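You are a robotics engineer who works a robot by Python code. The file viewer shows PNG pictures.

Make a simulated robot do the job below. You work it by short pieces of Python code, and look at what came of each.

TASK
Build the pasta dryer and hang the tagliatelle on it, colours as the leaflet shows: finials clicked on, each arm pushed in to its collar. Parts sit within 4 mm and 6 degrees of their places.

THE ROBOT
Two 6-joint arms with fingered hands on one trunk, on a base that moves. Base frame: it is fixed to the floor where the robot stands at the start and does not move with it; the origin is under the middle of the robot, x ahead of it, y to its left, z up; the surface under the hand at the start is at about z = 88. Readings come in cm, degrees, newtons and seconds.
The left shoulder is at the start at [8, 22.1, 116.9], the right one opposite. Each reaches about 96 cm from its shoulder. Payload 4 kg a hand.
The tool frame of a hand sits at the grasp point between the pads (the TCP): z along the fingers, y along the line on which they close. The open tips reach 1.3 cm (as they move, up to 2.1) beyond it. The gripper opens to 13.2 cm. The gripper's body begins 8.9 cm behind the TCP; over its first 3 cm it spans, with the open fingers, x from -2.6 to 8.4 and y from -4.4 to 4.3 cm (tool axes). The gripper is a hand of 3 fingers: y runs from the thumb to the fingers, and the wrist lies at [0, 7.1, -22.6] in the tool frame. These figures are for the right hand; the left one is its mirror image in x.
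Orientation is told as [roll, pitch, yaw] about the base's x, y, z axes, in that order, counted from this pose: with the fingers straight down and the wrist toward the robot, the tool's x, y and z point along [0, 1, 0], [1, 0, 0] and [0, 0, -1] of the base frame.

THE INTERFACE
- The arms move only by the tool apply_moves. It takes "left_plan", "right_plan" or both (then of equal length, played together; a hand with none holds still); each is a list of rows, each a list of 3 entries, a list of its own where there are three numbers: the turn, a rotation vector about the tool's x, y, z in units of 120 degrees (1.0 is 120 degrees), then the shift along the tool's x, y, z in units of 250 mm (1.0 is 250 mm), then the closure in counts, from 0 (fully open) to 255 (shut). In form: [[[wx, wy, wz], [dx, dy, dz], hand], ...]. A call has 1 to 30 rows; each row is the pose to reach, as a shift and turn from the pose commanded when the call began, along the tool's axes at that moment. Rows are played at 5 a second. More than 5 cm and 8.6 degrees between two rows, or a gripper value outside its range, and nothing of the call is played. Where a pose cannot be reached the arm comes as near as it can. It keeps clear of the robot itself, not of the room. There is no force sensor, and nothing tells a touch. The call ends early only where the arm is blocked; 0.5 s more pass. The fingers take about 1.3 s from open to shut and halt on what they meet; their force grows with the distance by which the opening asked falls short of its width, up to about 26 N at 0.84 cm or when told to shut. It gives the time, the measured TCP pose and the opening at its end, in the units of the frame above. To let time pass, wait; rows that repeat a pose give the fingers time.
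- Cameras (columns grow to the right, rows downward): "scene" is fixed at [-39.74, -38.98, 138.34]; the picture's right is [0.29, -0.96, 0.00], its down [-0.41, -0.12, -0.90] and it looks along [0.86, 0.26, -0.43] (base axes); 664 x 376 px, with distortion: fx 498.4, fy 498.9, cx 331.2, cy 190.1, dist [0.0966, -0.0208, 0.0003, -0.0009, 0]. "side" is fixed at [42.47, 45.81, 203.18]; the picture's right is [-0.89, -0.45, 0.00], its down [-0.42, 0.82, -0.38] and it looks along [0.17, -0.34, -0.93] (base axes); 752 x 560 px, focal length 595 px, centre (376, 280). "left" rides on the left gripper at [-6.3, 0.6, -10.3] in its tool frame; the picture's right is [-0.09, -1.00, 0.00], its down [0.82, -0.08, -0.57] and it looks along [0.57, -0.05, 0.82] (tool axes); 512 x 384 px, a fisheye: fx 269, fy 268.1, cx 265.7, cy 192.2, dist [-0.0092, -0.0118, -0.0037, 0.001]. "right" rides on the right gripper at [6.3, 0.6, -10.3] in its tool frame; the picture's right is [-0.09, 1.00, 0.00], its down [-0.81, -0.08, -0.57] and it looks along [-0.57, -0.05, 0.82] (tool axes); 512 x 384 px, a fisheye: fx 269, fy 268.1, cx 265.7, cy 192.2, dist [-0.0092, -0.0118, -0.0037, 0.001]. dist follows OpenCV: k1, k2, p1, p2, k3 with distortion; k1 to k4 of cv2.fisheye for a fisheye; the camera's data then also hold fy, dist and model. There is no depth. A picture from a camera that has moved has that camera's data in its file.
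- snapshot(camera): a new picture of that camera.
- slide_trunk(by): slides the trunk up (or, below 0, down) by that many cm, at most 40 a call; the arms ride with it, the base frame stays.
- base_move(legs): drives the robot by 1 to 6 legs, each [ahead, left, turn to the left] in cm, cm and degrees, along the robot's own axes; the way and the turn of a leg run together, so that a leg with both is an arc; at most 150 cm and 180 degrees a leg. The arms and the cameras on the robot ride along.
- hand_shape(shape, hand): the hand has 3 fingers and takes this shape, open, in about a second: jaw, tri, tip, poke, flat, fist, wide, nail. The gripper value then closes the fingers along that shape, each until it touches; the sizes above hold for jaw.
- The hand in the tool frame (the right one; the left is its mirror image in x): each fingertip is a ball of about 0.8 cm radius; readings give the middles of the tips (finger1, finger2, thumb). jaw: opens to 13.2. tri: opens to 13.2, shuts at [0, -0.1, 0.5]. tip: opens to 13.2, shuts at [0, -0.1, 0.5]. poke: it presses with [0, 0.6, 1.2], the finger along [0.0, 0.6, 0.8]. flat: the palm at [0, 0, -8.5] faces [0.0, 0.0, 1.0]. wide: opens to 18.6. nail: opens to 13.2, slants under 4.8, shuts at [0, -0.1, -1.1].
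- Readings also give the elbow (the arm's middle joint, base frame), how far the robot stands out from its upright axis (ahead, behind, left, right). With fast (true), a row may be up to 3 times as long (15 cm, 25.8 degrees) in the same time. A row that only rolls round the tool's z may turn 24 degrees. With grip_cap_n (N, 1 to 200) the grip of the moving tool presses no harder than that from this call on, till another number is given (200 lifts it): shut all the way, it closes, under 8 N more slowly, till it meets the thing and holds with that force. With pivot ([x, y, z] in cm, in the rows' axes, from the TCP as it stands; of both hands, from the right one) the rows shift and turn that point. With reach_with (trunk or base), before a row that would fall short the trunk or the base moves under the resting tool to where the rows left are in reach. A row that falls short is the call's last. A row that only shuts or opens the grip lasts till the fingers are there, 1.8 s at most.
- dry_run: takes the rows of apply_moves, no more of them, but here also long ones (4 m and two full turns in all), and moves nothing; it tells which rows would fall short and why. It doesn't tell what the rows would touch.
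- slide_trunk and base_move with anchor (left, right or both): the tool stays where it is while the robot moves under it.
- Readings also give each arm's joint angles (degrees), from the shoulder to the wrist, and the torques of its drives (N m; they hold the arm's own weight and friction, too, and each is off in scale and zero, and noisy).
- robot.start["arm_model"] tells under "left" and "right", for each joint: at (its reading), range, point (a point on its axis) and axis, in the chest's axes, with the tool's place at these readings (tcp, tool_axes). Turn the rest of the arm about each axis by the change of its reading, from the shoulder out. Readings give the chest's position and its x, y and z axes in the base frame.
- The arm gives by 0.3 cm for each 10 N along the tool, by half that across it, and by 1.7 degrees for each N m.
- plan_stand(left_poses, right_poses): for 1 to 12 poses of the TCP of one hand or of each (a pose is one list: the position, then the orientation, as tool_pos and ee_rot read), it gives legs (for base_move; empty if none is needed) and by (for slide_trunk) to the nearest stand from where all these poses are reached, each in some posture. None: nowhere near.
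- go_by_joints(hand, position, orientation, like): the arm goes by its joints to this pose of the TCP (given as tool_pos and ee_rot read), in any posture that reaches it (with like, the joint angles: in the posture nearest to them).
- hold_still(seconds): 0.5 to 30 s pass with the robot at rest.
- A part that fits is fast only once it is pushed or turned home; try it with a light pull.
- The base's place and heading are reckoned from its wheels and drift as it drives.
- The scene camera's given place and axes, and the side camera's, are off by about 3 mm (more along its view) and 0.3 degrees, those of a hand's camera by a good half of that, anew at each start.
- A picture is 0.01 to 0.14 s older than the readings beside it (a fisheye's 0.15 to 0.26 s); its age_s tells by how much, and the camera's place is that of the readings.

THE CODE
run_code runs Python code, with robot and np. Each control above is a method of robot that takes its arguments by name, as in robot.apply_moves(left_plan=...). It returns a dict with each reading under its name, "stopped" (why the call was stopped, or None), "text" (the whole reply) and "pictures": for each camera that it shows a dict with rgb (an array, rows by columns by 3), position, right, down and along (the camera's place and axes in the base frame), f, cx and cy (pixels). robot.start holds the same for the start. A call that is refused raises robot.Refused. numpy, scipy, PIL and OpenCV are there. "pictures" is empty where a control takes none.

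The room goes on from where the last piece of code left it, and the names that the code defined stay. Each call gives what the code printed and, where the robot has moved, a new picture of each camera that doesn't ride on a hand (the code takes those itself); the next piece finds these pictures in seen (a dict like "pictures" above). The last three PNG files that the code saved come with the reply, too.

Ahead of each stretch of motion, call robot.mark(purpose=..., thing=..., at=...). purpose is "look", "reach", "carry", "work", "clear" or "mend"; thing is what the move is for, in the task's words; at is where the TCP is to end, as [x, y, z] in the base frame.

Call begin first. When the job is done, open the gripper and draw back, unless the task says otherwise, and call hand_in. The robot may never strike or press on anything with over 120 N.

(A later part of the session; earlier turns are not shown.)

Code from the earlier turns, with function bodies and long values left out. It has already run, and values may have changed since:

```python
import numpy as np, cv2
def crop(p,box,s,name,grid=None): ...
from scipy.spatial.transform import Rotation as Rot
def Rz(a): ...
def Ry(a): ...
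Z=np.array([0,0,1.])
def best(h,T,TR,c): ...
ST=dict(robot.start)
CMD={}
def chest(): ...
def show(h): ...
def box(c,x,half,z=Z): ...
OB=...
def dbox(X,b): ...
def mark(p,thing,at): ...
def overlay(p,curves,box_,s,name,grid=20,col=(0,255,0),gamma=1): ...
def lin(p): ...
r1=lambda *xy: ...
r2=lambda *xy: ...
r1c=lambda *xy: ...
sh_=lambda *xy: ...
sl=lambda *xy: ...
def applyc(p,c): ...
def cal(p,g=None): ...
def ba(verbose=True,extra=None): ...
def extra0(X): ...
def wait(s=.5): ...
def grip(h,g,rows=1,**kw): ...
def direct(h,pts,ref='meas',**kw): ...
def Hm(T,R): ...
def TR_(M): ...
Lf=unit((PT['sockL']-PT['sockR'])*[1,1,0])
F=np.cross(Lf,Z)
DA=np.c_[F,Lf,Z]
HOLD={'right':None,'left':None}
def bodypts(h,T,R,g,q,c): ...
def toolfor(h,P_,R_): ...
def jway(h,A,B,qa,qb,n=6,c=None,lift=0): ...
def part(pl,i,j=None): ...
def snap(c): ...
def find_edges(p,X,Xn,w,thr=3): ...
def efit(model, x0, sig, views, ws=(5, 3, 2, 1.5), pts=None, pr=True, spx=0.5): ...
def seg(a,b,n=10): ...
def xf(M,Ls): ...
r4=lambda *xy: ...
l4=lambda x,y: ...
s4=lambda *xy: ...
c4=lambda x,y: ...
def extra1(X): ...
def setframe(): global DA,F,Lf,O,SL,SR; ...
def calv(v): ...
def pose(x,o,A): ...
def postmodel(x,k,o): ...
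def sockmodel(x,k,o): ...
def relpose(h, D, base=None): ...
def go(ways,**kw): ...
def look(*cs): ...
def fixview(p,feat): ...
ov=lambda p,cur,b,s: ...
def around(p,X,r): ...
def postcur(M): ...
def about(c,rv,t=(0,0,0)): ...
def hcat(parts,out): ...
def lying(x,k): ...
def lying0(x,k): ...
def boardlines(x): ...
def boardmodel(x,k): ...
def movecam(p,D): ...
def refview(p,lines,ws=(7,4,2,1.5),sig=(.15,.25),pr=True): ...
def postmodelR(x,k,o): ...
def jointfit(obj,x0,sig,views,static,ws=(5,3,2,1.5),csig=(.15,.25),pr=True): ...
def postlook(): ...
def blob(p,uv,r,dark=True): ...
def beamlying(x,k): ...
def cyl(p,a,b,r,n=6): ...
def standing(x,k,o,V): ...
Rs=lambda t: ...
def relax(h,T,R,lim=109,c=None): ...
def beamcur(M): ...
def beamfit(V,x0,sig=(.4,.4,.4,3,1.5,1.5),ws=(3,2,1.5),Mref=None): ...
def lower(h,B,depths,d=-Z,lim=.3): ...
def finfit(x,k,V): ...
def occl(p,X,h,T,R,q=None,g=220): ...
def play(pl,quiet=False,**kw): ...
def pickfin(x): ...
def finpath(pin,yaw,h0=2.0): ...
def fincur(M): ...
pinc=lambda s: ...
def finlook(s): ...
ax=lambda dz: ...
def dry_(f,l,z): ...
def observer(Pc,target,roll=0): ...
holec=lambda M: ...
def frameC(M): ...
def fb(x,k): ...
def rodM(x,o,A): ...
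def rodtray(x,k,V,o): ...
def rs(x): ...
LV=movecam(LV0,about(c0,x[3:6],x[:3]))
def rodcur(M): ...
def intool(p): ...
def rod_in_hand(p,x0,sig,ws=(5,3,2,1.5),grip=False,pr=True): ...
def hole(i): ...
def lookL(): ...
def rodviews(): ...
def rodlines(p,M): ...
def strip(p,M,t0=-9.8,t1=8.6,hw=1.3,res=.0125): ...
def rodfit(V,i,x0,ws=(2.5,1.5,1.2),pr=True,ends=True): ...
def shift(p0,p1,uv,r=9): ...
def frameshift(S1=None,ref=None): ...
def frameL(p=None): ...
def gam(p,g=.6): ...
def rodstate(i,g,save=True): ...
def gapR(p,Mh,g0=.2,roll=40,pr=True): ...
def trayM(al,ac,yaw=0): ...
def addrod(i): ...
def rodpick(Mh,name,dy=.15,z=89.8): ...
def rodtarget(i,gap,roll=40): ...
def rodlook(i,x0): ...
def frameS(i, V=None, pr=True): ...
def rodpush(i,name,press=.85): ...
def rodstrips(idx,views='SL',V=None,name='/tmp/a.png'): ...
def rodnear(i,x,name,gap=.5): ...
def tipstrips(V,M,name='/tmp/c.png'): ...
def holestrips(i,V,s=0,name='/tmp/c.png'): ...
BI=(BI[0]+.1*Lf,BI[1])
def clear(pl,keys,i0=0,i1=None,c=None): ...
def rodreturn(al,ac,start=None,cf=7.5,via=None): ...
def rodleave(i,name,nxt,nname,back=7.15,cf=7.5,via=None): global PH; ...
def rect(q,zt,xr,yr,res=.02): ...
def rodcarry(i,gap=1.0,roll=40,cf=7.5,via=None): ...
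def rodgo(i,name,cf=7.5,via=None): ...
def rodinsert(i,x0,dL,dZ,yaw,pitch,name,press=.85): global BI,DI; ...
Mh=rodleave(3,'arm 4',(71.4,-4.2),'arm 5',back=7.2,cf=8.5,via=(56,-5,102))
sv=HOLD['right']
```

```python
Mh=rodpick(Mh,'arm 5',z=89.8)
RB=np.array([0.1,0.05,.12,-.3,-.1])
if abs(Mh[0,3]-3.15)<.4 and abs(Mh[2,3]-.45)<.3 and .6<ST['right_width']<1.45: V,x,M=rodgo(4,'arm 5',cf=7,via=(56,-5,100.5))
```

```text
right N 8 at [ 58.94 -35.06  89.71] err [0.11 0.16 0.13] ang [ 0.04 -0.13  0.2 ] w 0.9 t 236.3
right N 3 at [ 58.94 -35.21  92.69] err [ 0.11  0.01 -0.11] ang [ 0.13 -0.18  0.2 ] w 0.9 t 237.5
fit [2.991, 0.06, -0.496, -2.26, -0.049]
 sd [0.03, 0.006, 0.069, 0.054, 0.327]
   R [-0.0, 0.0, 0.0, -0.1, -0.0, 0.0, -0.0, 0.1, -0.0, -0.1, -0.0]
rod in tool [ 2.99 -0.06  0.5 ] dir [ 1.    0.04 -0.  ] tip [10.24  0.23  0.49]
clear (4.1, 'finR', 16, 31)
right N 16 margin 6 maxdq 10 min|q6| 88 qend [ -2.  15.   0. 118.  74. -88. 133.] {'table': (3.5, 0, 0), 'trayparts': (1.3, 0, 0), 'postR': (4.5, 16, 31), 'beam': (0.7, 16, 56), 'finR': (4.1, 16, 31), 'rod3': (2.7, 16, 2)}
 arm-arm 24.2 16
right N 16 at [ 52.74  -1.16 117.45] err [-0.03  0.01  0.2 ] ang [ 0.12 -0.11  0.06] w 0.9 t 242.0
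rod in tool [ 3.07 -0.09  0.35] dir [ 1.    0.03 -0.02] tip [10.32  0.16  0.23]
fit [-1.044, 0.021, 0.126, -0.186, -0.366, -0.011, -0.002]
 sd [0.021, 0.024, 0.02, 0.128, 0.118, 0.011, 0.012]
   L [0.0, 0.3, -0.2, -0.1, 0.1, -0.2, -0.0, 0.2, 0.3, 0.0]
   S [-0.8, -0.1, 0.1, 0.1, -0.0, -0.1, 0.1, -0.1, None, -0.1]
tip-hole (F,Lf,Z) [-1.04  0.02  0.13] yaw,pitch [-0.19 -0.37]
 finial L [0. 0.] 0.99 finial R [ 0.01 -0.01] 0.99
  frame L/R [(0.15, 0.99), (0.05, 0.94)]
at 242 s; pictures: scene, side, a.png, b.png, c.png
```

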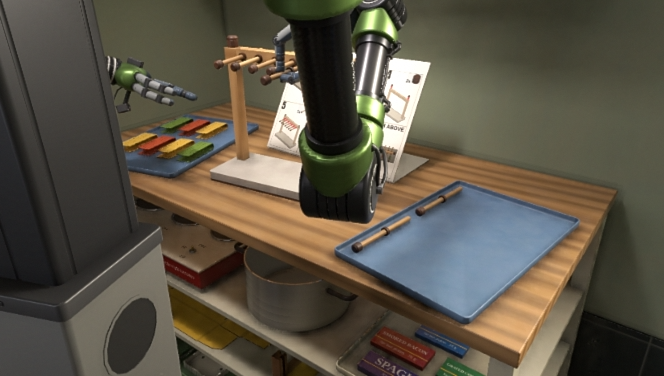

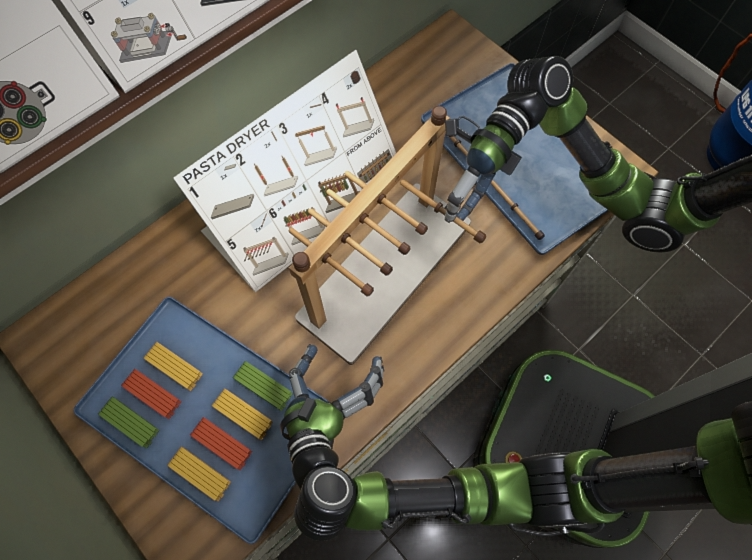

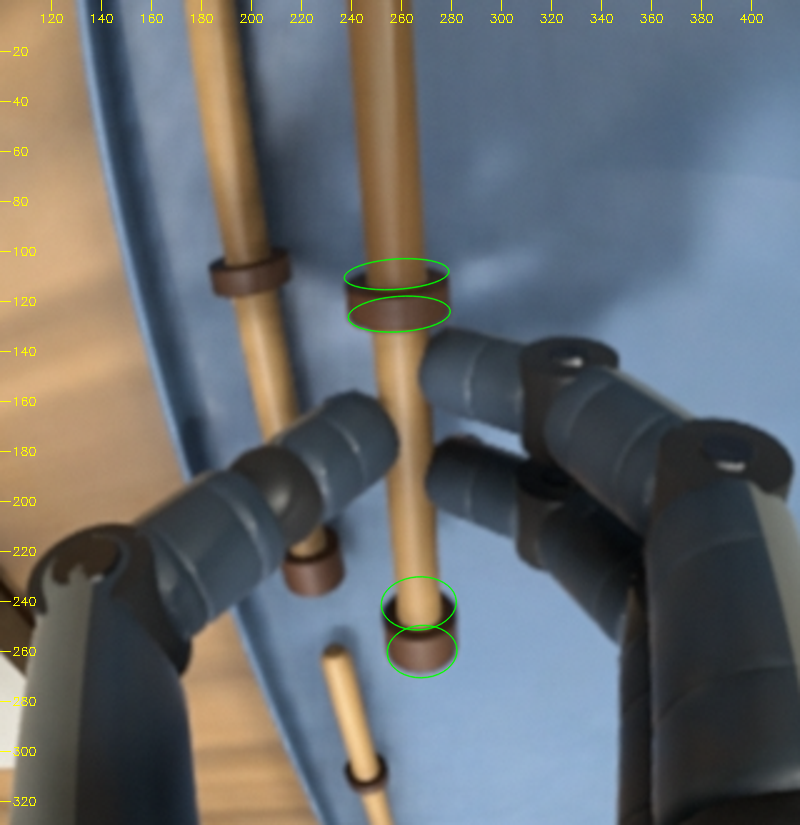

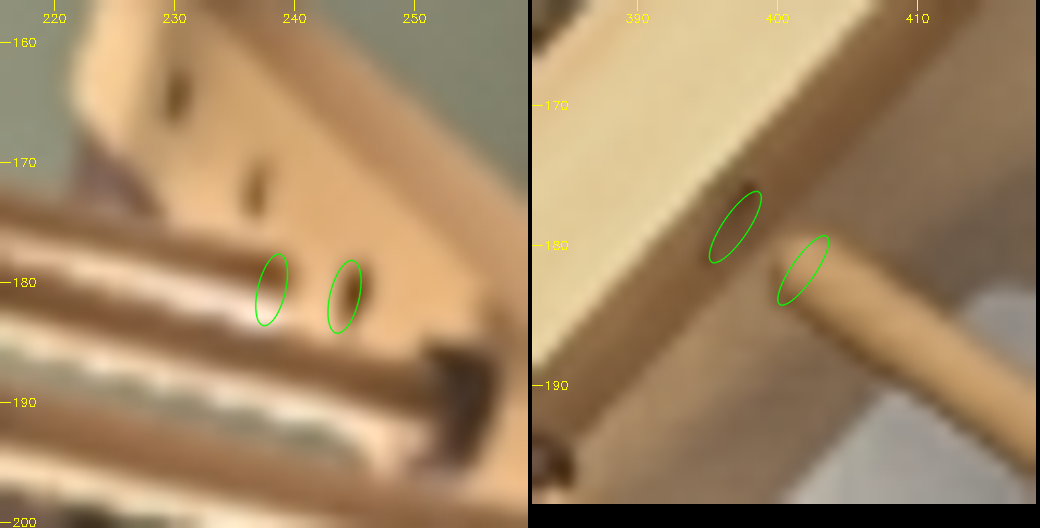

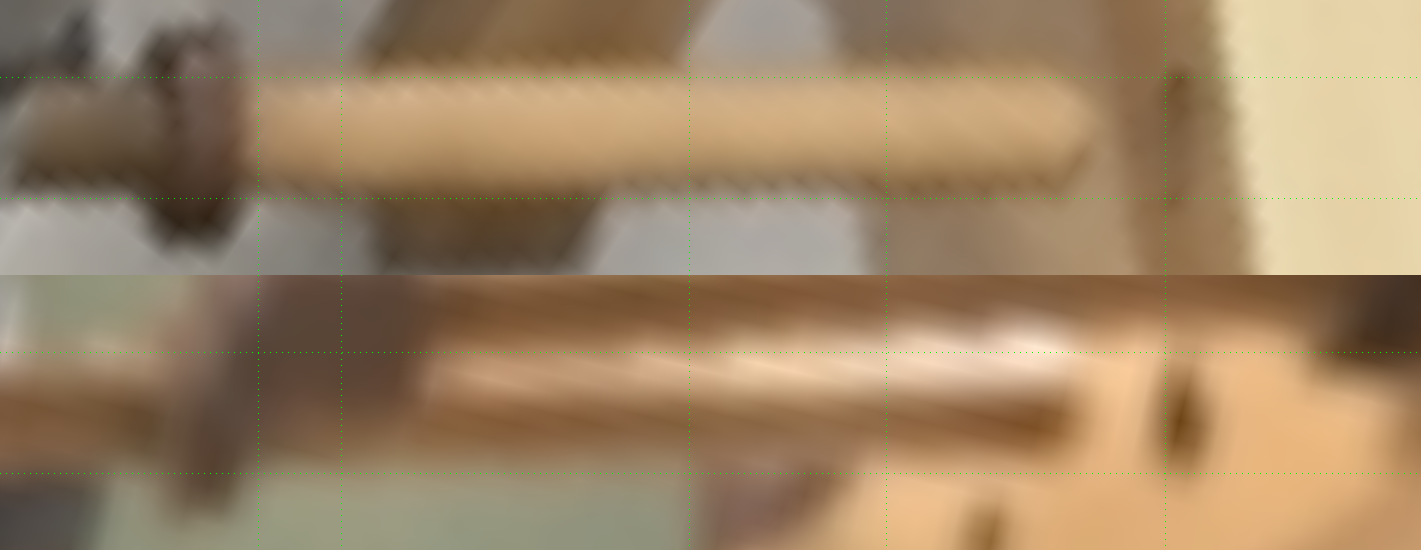

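```python
ok=rodinsert(4,-1.04,.03,-.13,-.2,-.4,'arm 5')
```

```text
right N 5 at [ 54.29  -1.59 116.96] err [-0.04 -0.12 -0.16] ang [0.15 0.04 0.19] w 0.9 t 243.8
  frame L/R [(0.17, 0.99), (0.09, 0.97)]
 finial L [ 0. -0.] 0.99 finial R [0.02 0.  ] 0.95
right N 9 at [ 61.42  -2.98 117.3 ] err [-0.15  0.03  0.14] ang [0.15 0.04 0.29] w 0.91 t 246.0
  frame L/R [(1.11, 0.97), (-0.18, 0.48)]
  gap [ 0.4  -5.41  0.25 -0.02]
at 246 s; pictures: scene, side, a.png
```

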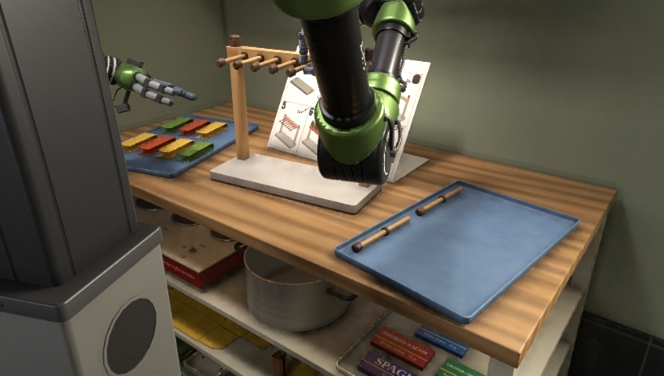

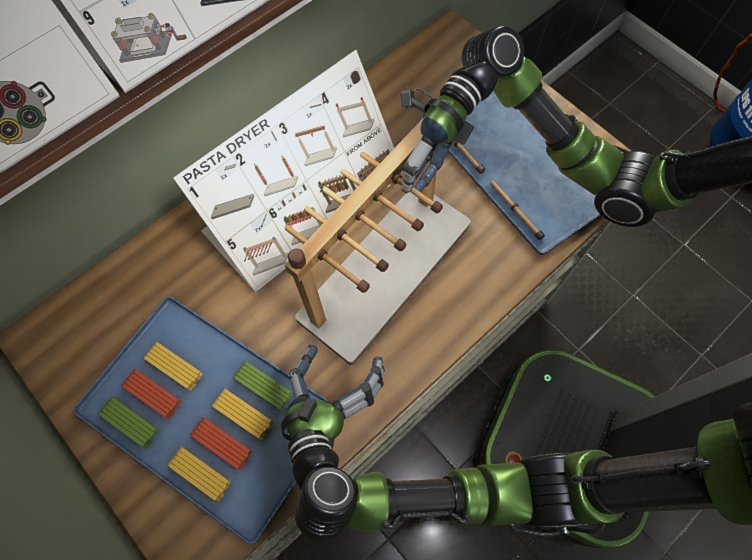

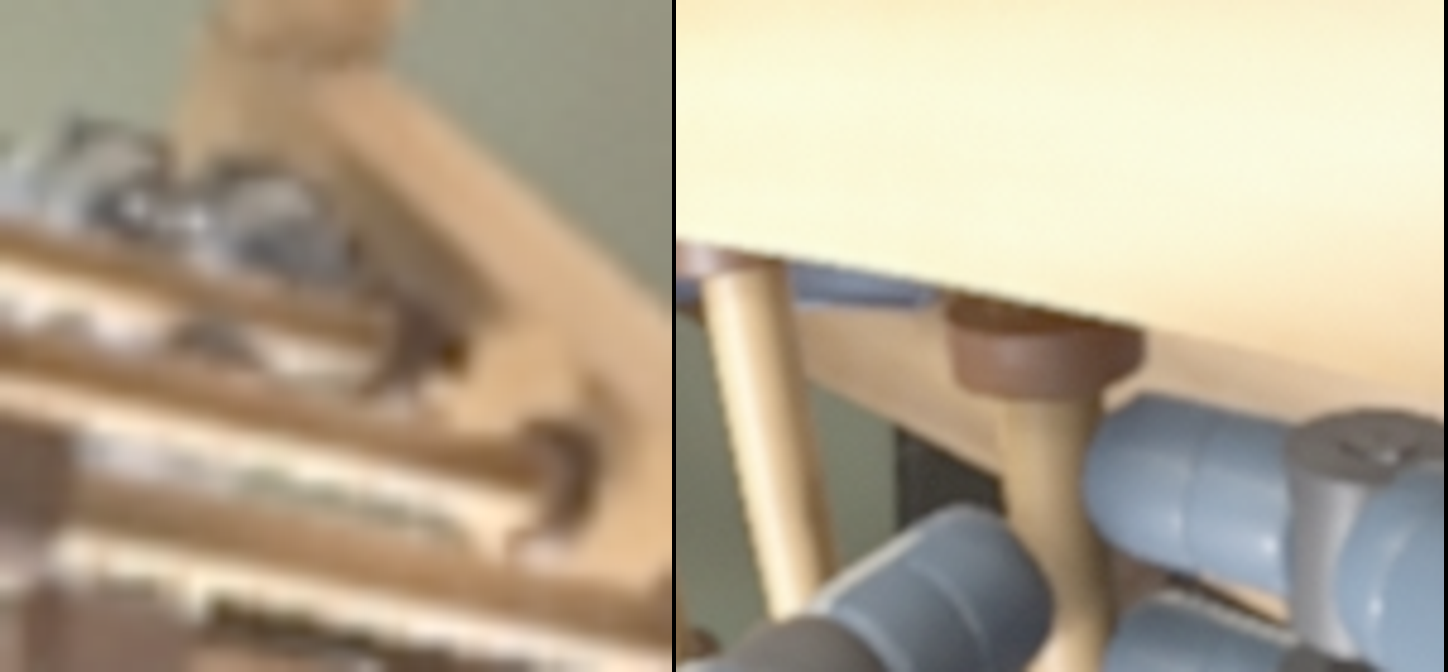

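```python
V,x,M=rodstate(4,7.6)
p=snap('right');Mh=rod_in_hand(p,[3.0,0,.4,0,0],[.3,.3,.3,2,3],grip=True,pr=False)
x_,cur,q=gapR(p,HOLD['right'],.5);overlay(q,cur+rodcur(HOLD['right']),(100,0,512,300),3,'/tmp/a.png')
holestrips(4,V,.9);show('right')
```

```text
finial L [0.9  0.03] 0.91 finial R [-1.11  1.2 ] 0.59
frame along F (left cam) [(1.11, 0.91), (1.11, 0.97), (-0.18, 0.48), (-0.95, 0.32)]
tip-hole (F,Lf,Z) [ 7.57 -0.14 -0.09] yaw,pitch [-1.36  1.31]
board S [ 0.01 -0.03] 1.0; board S [-0.02 -0.02] 1.0; board C [0.11 0.03] 1.0; 
rod in tool [ 3.03 -0.15  0.36] dir [ 1.    0.02 -0.02] tip [10.27  0.01  0.19]
fit [0.457, 0.595, -0.153, 0.008]
 sd [0.011, 0.138, 0.371, 0.033]
   R [-0.0, -0.0, -0.2, 0.2]
right t 246.0 pos [61.42, -2.98, 117.3] rot [1.9, 40.1, -98.9] w 0.91 q [0.7, 25.5, 0.0, 101.0, 76.4, -88.2, 126.0] 
   tips [[1.22, 0.89, 0.43], [-1.24, 0.79, 0.42], [-0.02, -1.09, 0.25]] tq [0.43, 18.16, -0.18, 4.2, -0.39, 1.21, -0.49]
at 246 s; pictures: a.png, c.png
```

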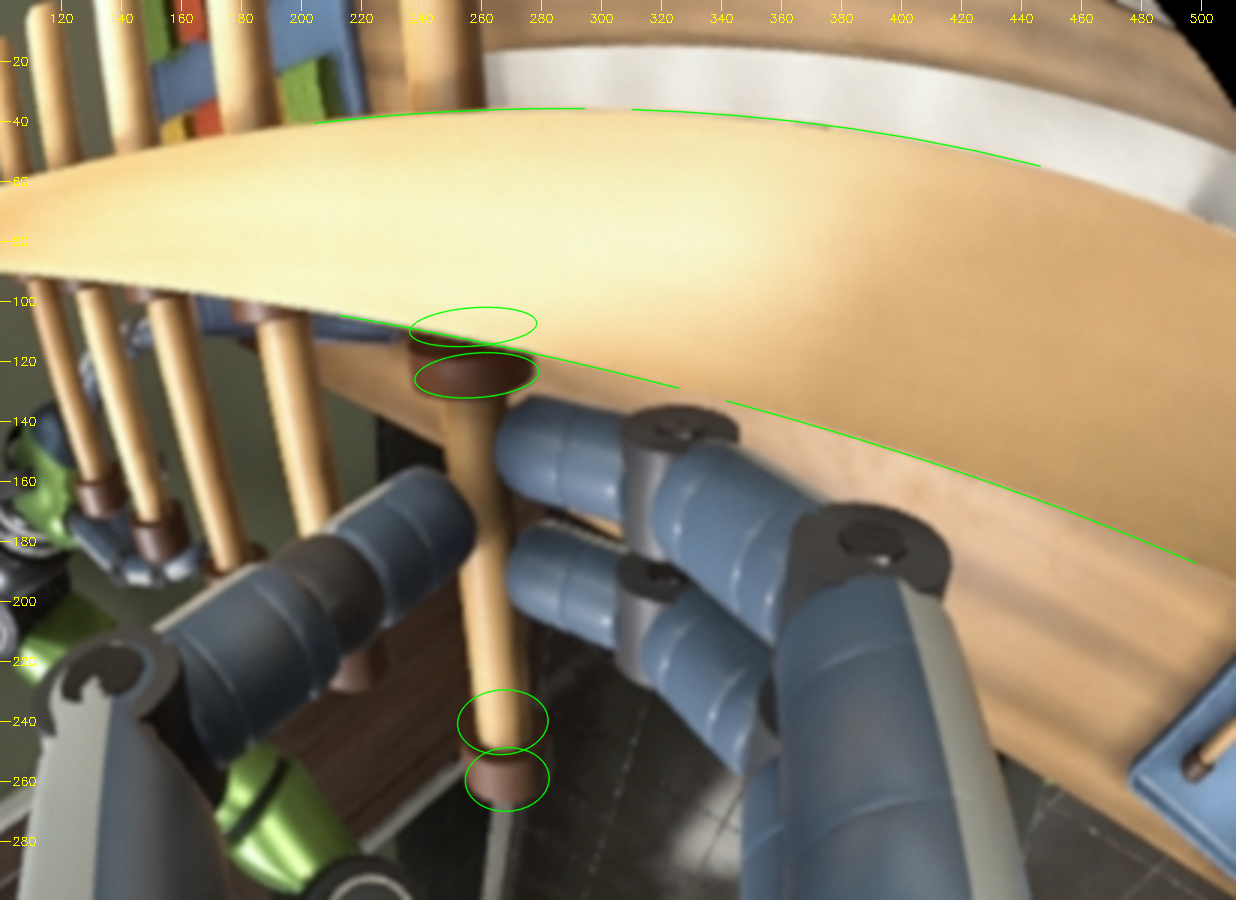

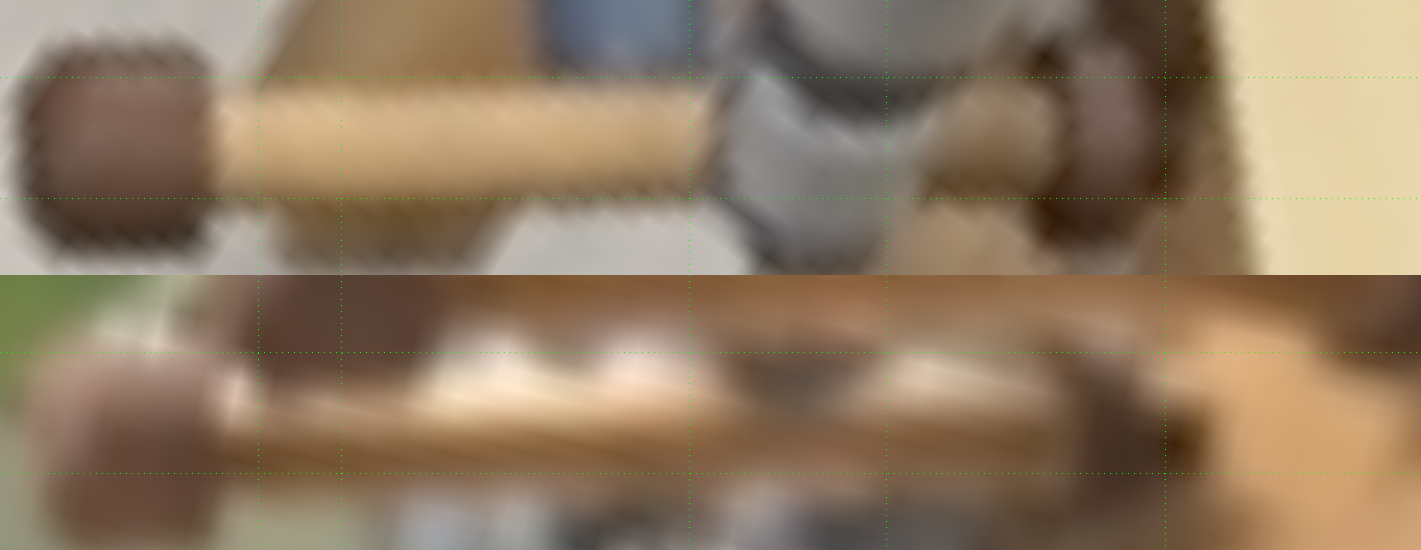

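```python
T,R=CMD['right'];hc=hole(4)+2.2*F
D=about(hc,np.radians(1.0)*Lf) if False else None
Rp=Rot.from_rotvec(np.radians(1.0)*Lf).as_matrix()
print('tip dir z after',(Rp@F)[2])
T2=hc+Rp@(T-hc)+.18*Z;R2=Rp@R
mark('work','arm 5',T2+.1*F)
direct('right',[(T2-.15*F,R2),(T2-.15*F,R2),(T2+.1*F,R2)],ref='cmd')
frameS(4);p=snap('right');x_,cur,q=gapR(p,HOLD['right'],.2);overlay(q,cur+rodcur(HOLD['right']),(100,0,512,300),3,'/tmp/a.png');show('right')
```

```text
tip dir z after -0.01745240643728352
right N 3 at [ 61.66  -3.09 117.4 ] err [-0.01 -0.05 -0.01] ang [ 0.25 -0.3   0.27] w 0.85 t 246.9
  frame L/R [(0.67, 0.98), (0.45, 0.68)]
fit [0.136, 0.366, 0.379, 0.438]
 sd [0.013, 0.156, 0.365, 0.033]
   R [-0.1, 0.1, 0.1, -0.0]
right t 246.9 pos [61.66, -3.09, 117.4] rot [1.0, 40.3, -99.5] w 0.85 q [0.8, 26.0, 0.0, 100.5, 76.6, -88.2, 126.7] 
   tips [[1.22, 0.89, 0.43], [-1.24, 0.79, 0.42], [0.01, -1.09, 0.34]] tq [-0.93, 18.1, -0.6, 4.99, 0.75, 0.71, -0.17]
at 247 s; pictures: scene, side, a.png
```

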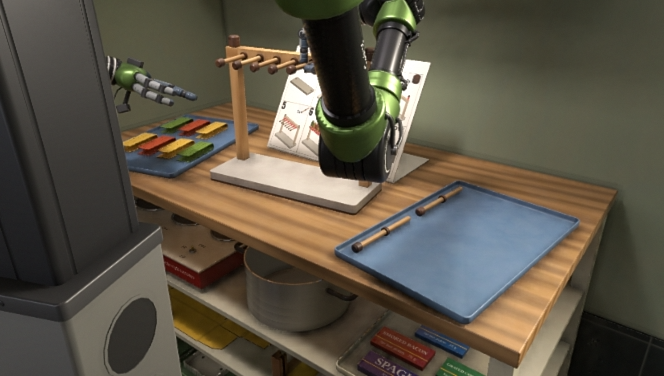

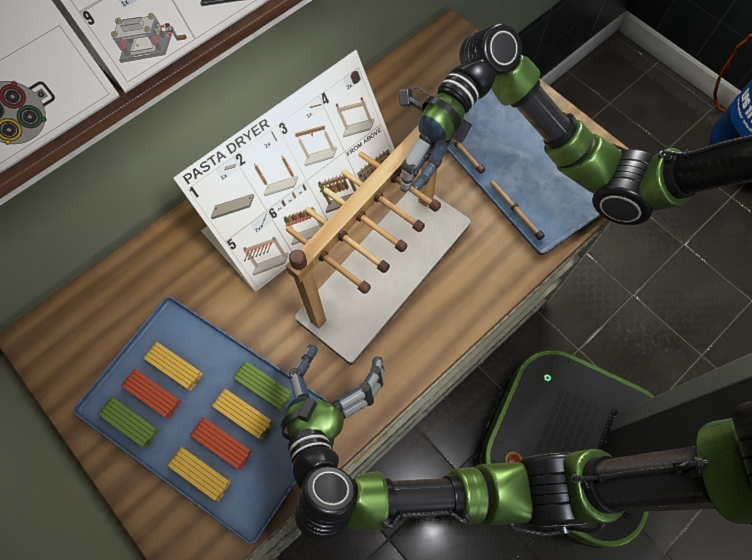

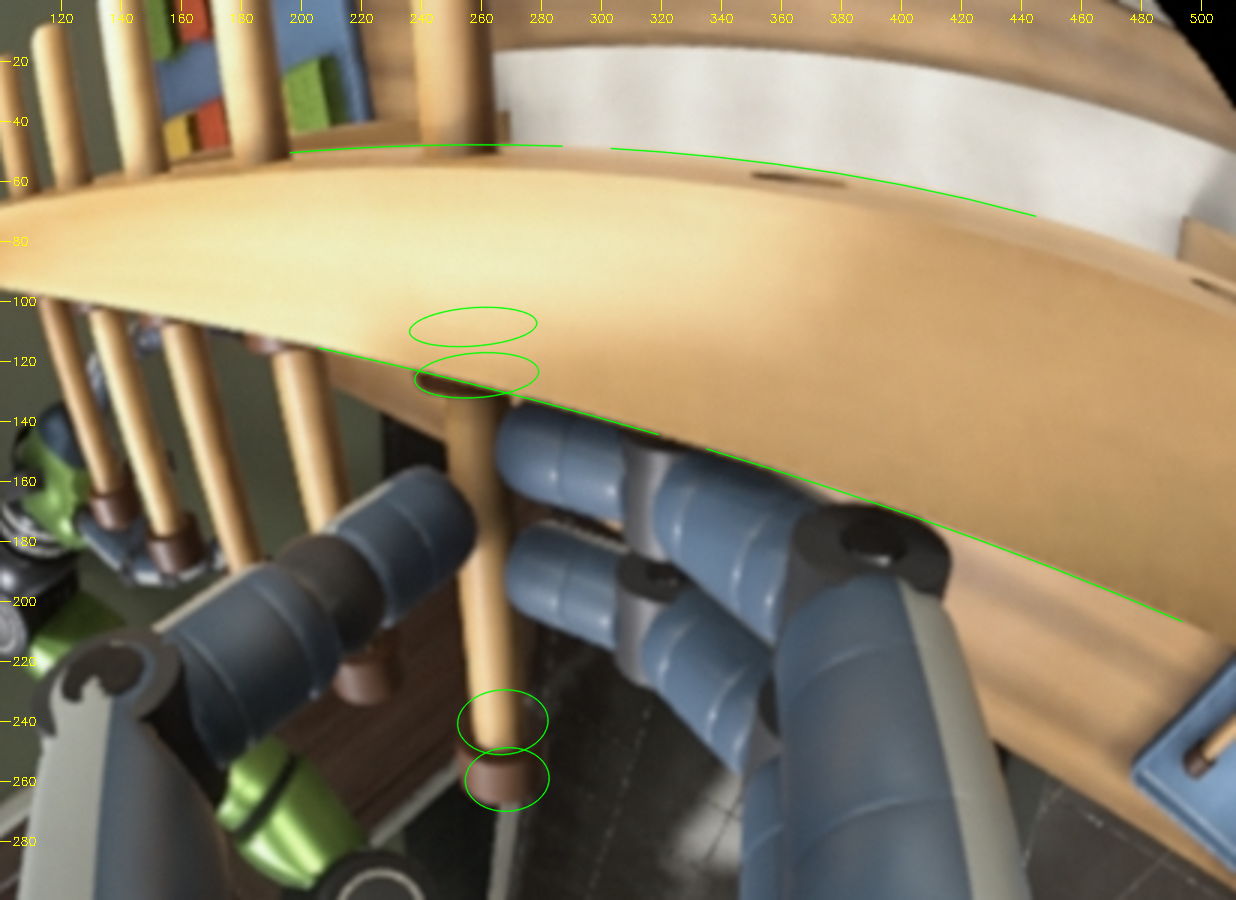

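```python
DI=F;BI=(CMD['right'][0]-7.8*F,CMD['right'][1])
Mh=rodleave(4,'arm 5',(71.4,-0.9),'arm 6',back=7.2,cf=8.5,via=(56,-4,102))
q=intool(PH);hcat([rect(gam(q,.7),z_,(-3,7),(-5,2),.016) for z_ in (4.55,4.94,5.82)],'/tmp/c.png')
```

```text
clear (3.4, 'finR', 3, 6)
right N 2 at [ 61.12  -2.96 117.34] err [ 0.04 -0.05 -0.07] ang [0.04 0.21 0.25] w 0.82 t 247.8
  frame L/R [(0.3, 0.99), (-0.05, 0.74)]
  gap [0.15 0.43 0.36 0.49]
right w 1.68 [[1.19, 1.48, 0.51], [-1.09, 1.61, 0.52], [-0.06, -1.75, 0.4]] [ 61.12  -2.95 117.35]
right N 18 margin 5 maxdq 10 min|q6| 88 qend [ 19.  22.   0.  83.  40. -96. 106.] {'table': (4.9, 18, 0), 'trayparts': (2.7, 18, 0), 'postR': (3.0, 0, 25), 'beam': (0.3, 0, 3), 'finR': (2.5, 0, 19), 'rod3': (1.7, 0, 2), 'rod4': (-0.4, 0, 0)}
 arm-arm 26.7 0
right N 18 at [ 60.27 -32.33  94.09] err [-0.13 -0.01 -0.11] ang [0.13 0.04 0.  ] w 1.85 t 254.0
fit [2.994, 0.222, -4.883, -0.228, 0.173]
 sd [0.022, 0.007, 0.063, 0.076, 0.277]
   R [-0.2, 0.3, -0.4, 0.3, 0.2, -0.1, -0.1, -0.1, -0.1, 0.1, -0.1]
rod in tool [ 2.99 -0.22  4.88] dir [1. 0. 0.] tip [10.24 -0.19  4.9 ]
 finial L [0. 0.] 0.99 finial R [-0.01  0.01] 0.97
at 254 s; pictures: scene, side, a.png, b.png, c.png
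```

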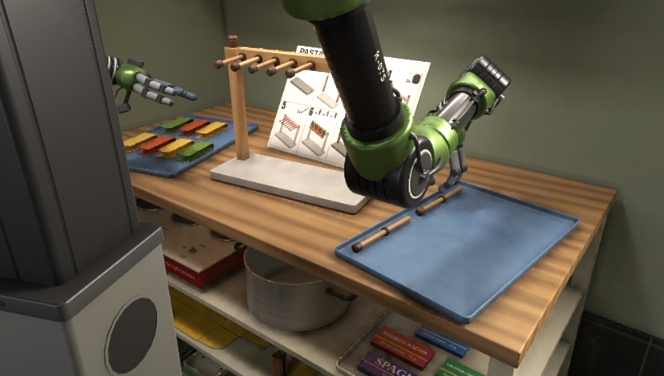

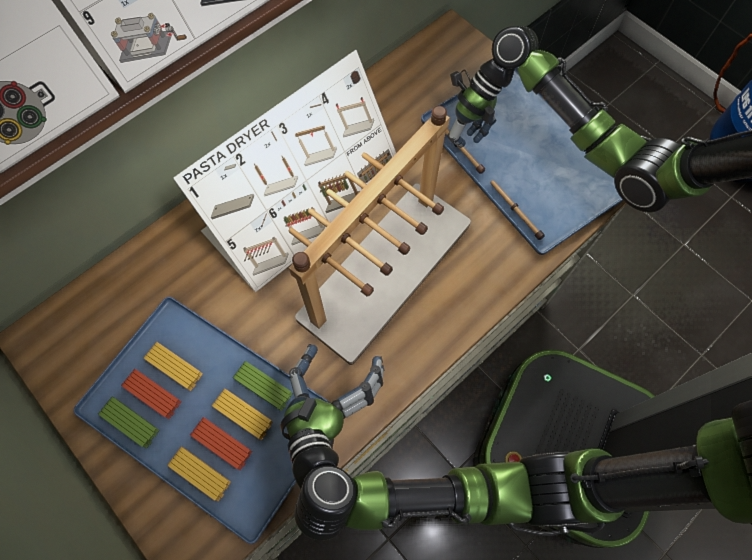

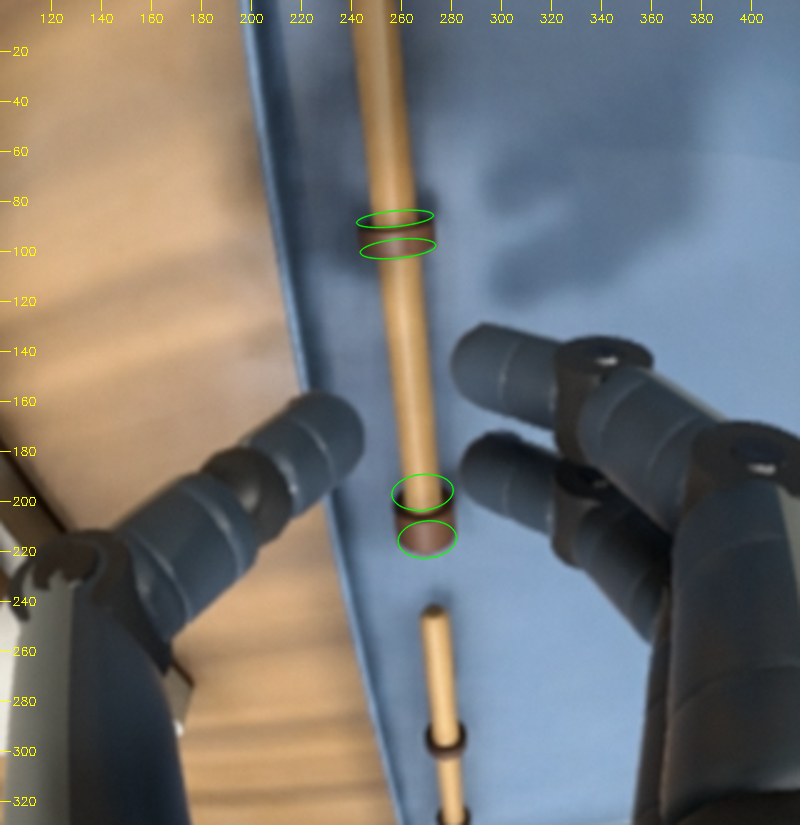

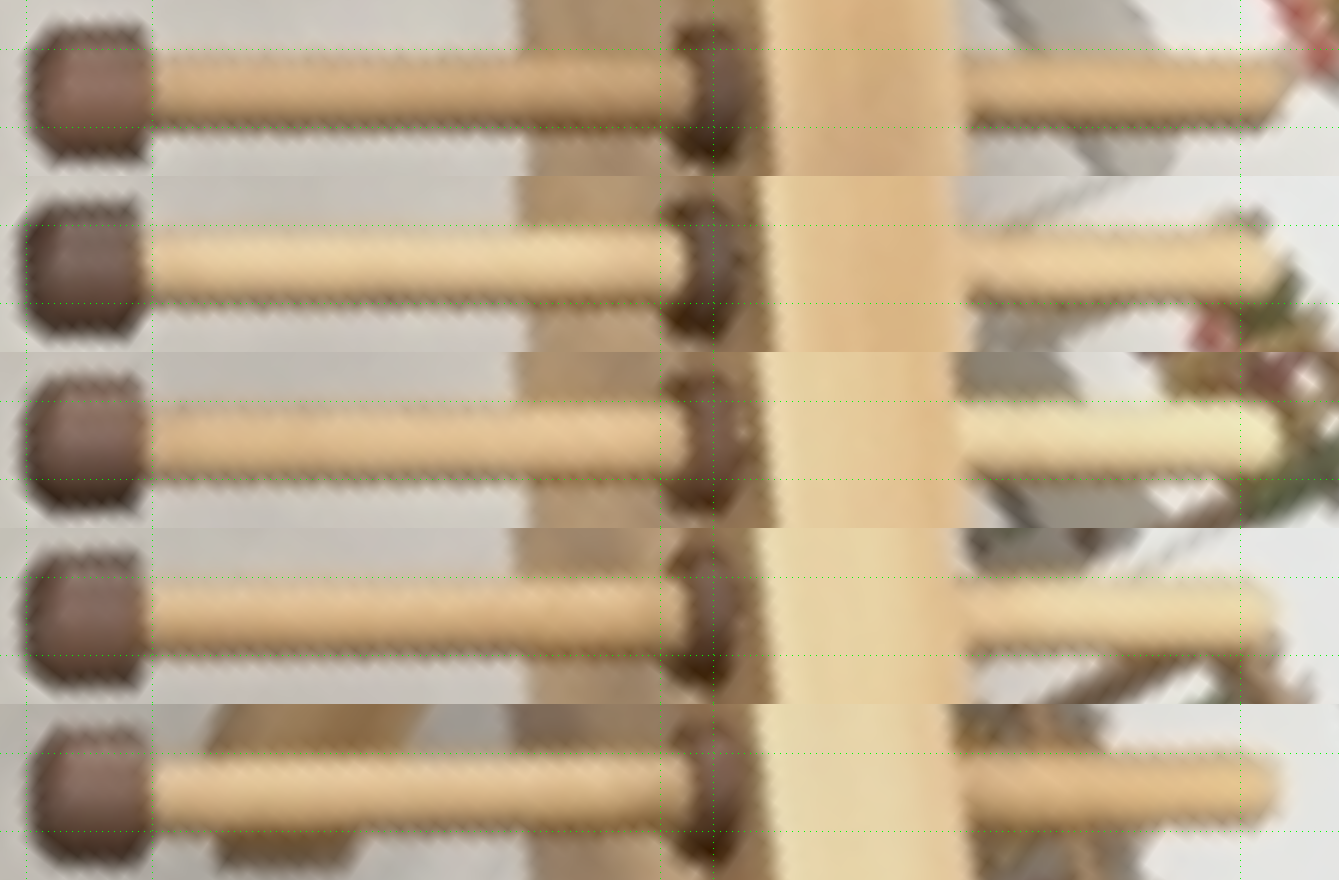

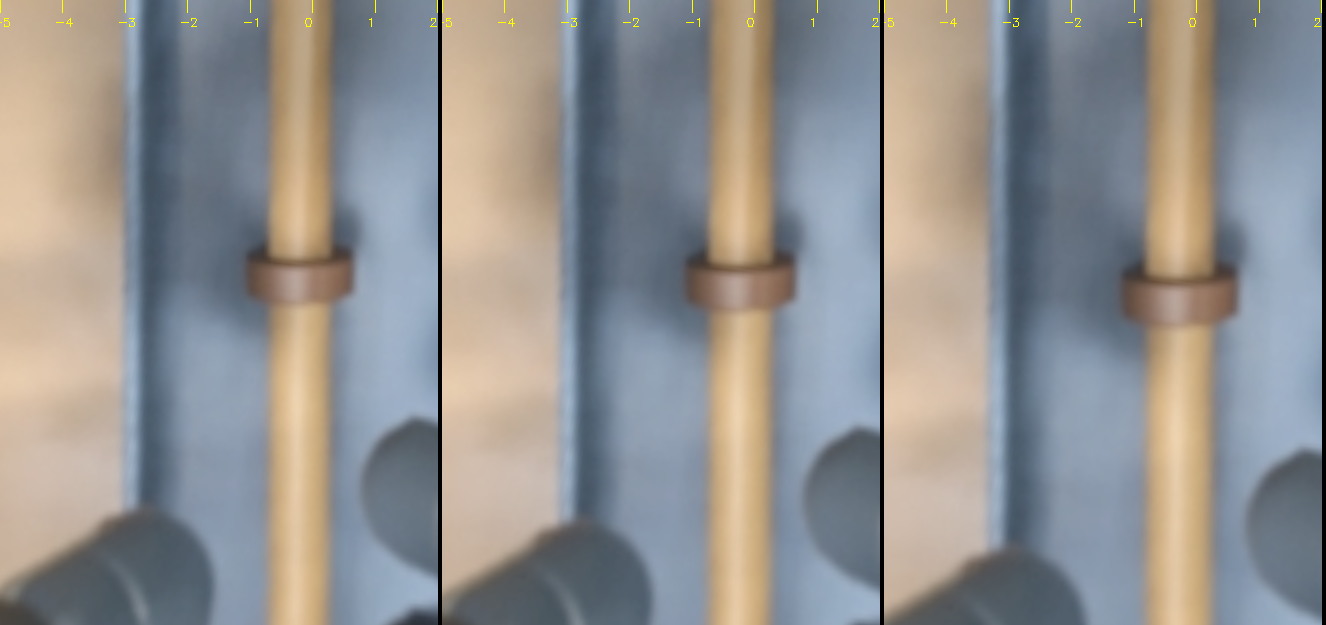

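```python
def rodpickrim(Mh,name,z=89.8,d1=.22,d2=.58):
    T0,R=CMD['right'];Tg=T0+R@[Mh[0,3]-3.2,Mh[1,3]-Mh[1,0]*3.1,0];Tg[2]=z;y=R[:,1]
    Te=Tg+d2*y;mark('reach',name,Te)
    direct('right',[(Tg+d1*y+2.8*Z,R,229),(Tg+d1*y+1.4*Z,R),(Tg+d1*y+.6*Z,R),(Tg+(d1+d2)/2*y+.28*Z,R),(Te,R),(Te-.1*Z,R,242),(Te-.22*Z,R,255),(Te-.22*Z,R,255),(Te-.22*Z,R,255)],ref='cmd')
    mark('carry',name,Te+3*Z)
    direct('right',[(Te+.6*Z,R),(Te+1.8*Z,R),(Te+3*Z,R)],ref='cmd')
    p=snap('right');Mh=rod_in_hand(p,[3.2,0,.4,0,0],[.3,.3,.3,2,3],grip=True);HOLD['right']=Mh
    overlay(intool(p),rodcur(Mh),(100,0,420,330),2.5,'/tmp/a.png')
    return Mh
S0=cal(snap('side'))
Mh=rodpickrim(Mh,'arm 6')
S1=cal(snap('side'))
for uv in [(541,251),(513,67)]: print(shift(S0,S1,uv,8))
```

```text
right N 9 at [ 60.13 -32.41  89.74] err [0.07 0.13 0.16] ang [ 0.09 -0.05  0.  ] w 1.17 t 255.8
right N 3 at [ 59.92 -32.44  92.76] err [-0.14  0.1  -0.04] ang [ 0.18 -0.09  0.  ] w 1.14 t 256.9
fit [3.154, 0.078, -0.426, -0.265, -0.251]
 sd [0.029, 0.006, 0.069, 0.054, 0.327]
   R [0.1, -0.0, 0.1, -0.1, -0.0, 0.2, 0.1, -0.0, 0.0, -0.1, -0.0]
rod in tool [ 3.15 -0.08  0.43] dir [ 1.    0.01 -0.  ] tip [10.4  -0.04  0.39]
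(array([ 0.03, -0.  ], dtype=float32), 0.9972351789474487)
(array([0.11, 5.87], dtype=float32), 0.8960160613059998)
at 257 s; pictures: scene, side, a.png
```

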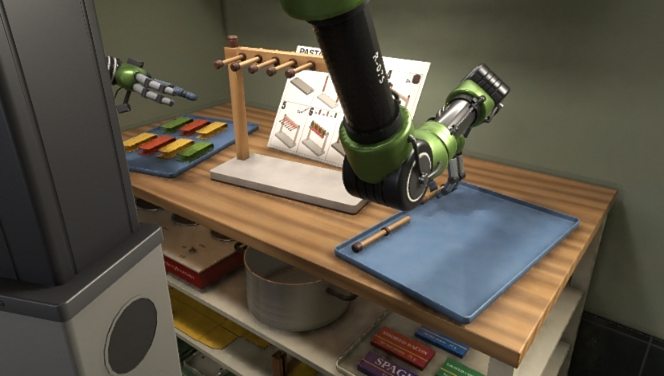

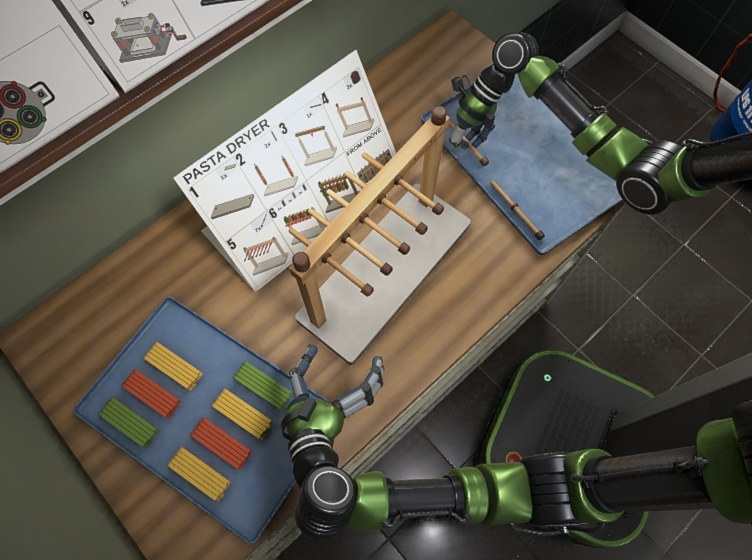

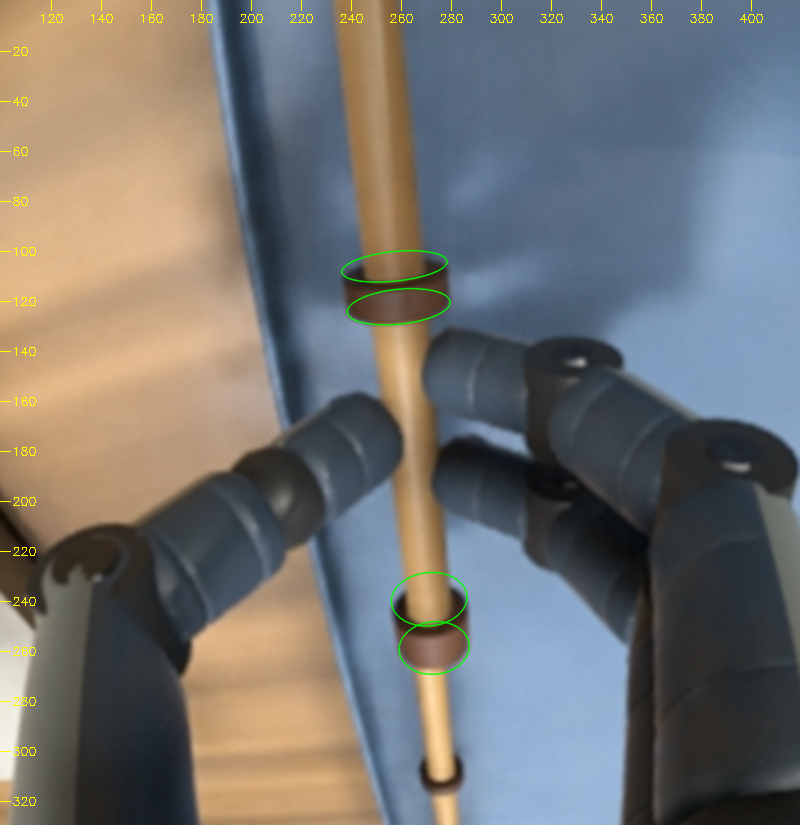

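```python
RB=np.array([0.1,0.06,.02,-.1,.4])
for cf,via in [(5,(56,-3,100.5)),(7,(56,-3,100.5)),(5,(54,-3,101.5))]:
    pl=rodcarry(5,cf=cf,via=via);print(cf,via,len(pl['right']),clear(pl,['postR','finR'],0,-3),clear(pl,['postR','finR']),clear(pl,['rod4']))
```

```text
5 (56, -3, 100.5) 16 (4.2, 'postR', 11, 56) (3.4, 'finR', 15, 31) (2.7, 'rod4', 15, 2)
7 (56, -3, 100.5) 16 (5.0, 'finR', 13, 31) (3.4, 'finR', 15, 31) (2.7, 'rod4', 15, 2)
5 (54, -3, 101.5) 16 (4.8, 'postR', 11, 56) (3.4, 'finR', 15, 31) (2.7, 'rod4', 15, 2)
at 257 s; pictures: none, as the robot has not moved
```

```python
V,x,M=rodgo(5,'arm 6',cf=5.5,via=(56,-3,100.5))
```

```text
clear (3.4, 'finR', 15, 31)
right N 15 margin 6 maxdq 10 min|q6| 92 qend [  4.  13.   0. 120.  78. -92. 134.] {'table': (3.5, 0, 0), 'trayparts': (1.3, 0, 0), 'postR': (3.7, 15, 31), 'beam': (0.7, 15, 56), 'finR': (3.4, 15, 31), 'rod4': (2.7, 15, 2)}
 arm-arm 28.4 15
right N 15 at [ 51.69  -5.61 117.24] err [-0.   -0.06 -0.01] ang [0.1  0.02 0.4 ] w 1.05 t 260.3
rod in tool [ 3.24 -0.13  0.29] dir [ 1.    0.01 -0.02] tip [10.49 -0.09  0.17]
fit [-1.048, 0.049, -0.027, -0.508, 0.448, -0.004, -0.066]
 sd [0.031, 0.023, 0.022, 0.164, 0.181, 0.014, 0.013]
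   L [-0.1, 0.4, 0.1, -0.2, -0.0, -0.0, 0.6, None, None, 0.6]
   S [-0.2, 0.0, -0.1, 0.2, 0.4, -0.4, -0.4, -0.0, None, -0.1]
tip-hole (F,Lf,Z) [-1.05  0.05 -0.03] yaw,pitch [-0.51  0.45]
 finial L [0. 0.] 0.99 finial R [-0.01 -0.  ] 0.99
  frame L/R [(0.11, 0.99), (0.1, 0.97)]
at 261 s; pictures: scene, side, b.png, c.png
```

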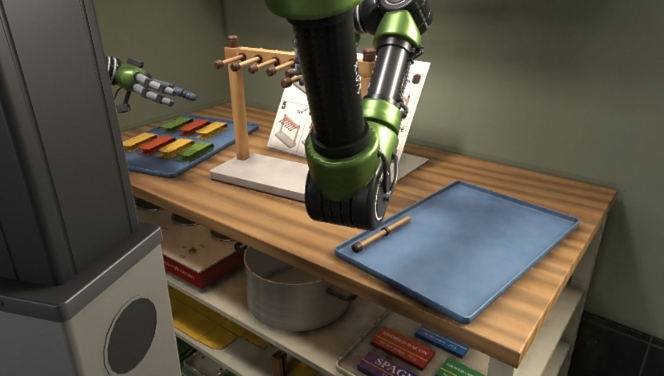

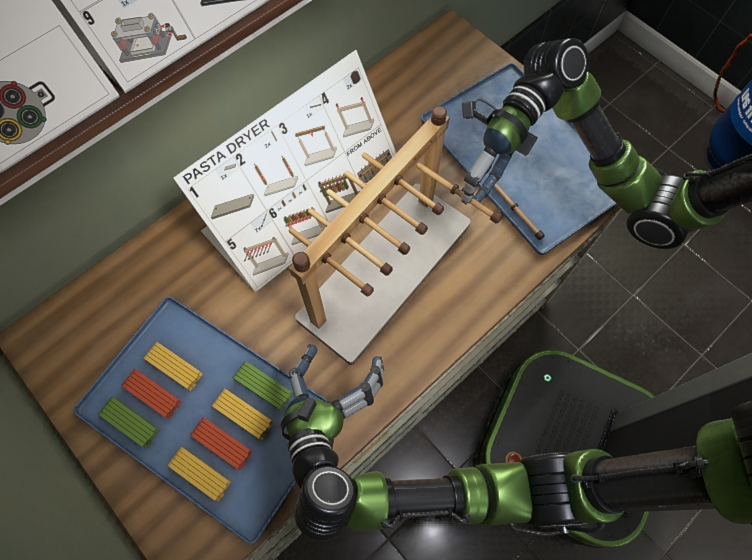

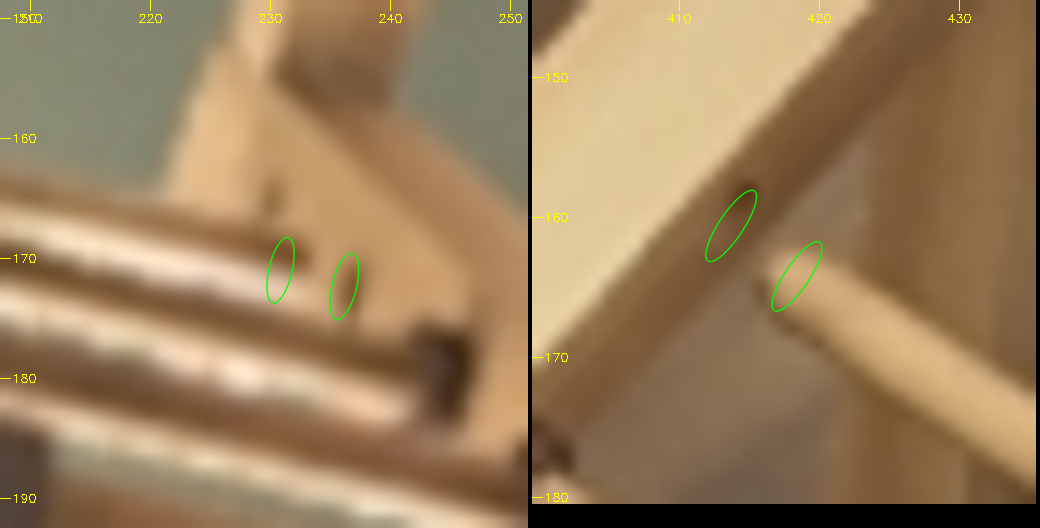

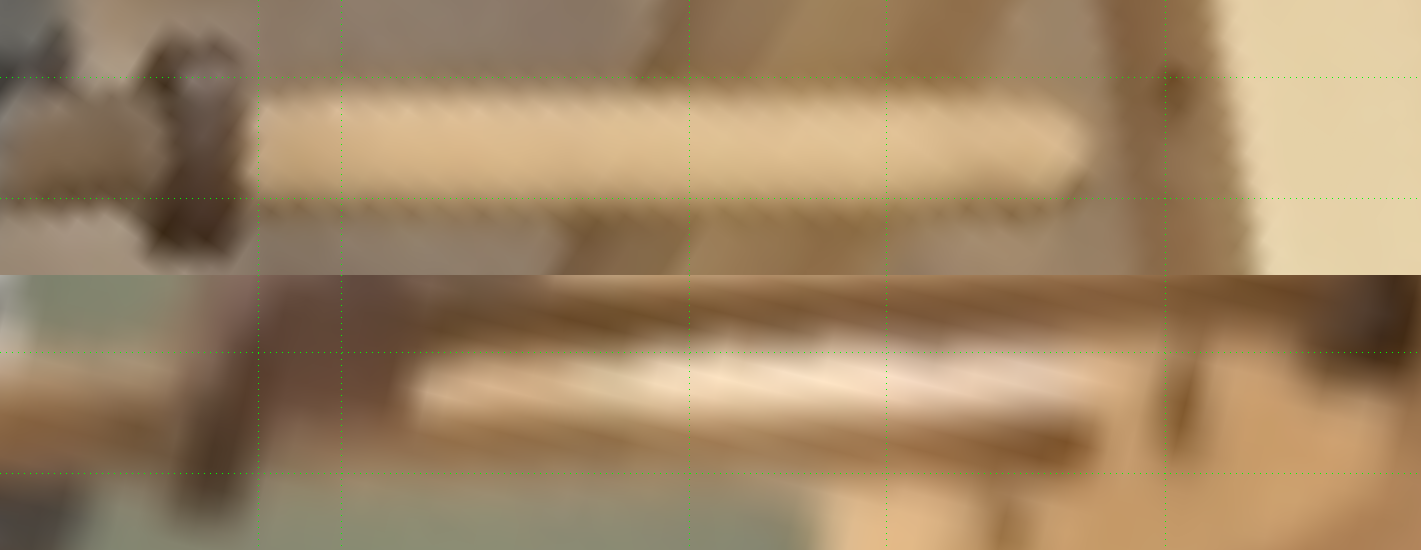

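```python
def rodpush(i,name,press=.85):
    R=BI[1];direct('right',[(BI[0]+d*DI+dz*Z,R) for d,dz in zip((1.5,2.6,3.8,5,6.1,6.8,7.3,7.1+press-.2,7.1+press),(0,.01,.02,.03,.04,.05,.07,.09,.1))],ref='cmd')
    frameS(i);p=snap('right');g=gapR(p,HOLD['right'],0,pr=False)[0];print('  gap',g.round(2))
    hcat([(crop,gam(lookL()),around(LV,hole(i)-.5*F,28),12),(crop,gam(p),(180,50,340,190),4.8)],'/tmp/a.png')
    return True
ok=rodinsert(5,-1.05,-.06,.09,-.4,.3,'arm 6')
```

```text
right N 5 at [ 53.27  -5.95 117.32] err [ 0.03 -0.01 -0.02] ang [0.1  0.02 0.3 ] w 1.05 t 262.2
  frame L/R [(0.17, 0.99), (0.08, 0.98)]
 finial L [0. 0.] 0.99 finial R [-0.02  0.  ] 0.95
right N 9 at [ 60.5   -7.46 117.4 ] err [ 0.02  0.03 -0.01] ang [0.1  0.02 0.3 ] w 1.04 t 264.5
  frame L/R [(0.12, 0.99), (0.31, 0.46)]
  gap [0.05 0.91 0.57 0.33]
at 265 s; pictures: scene, side, a.png
```

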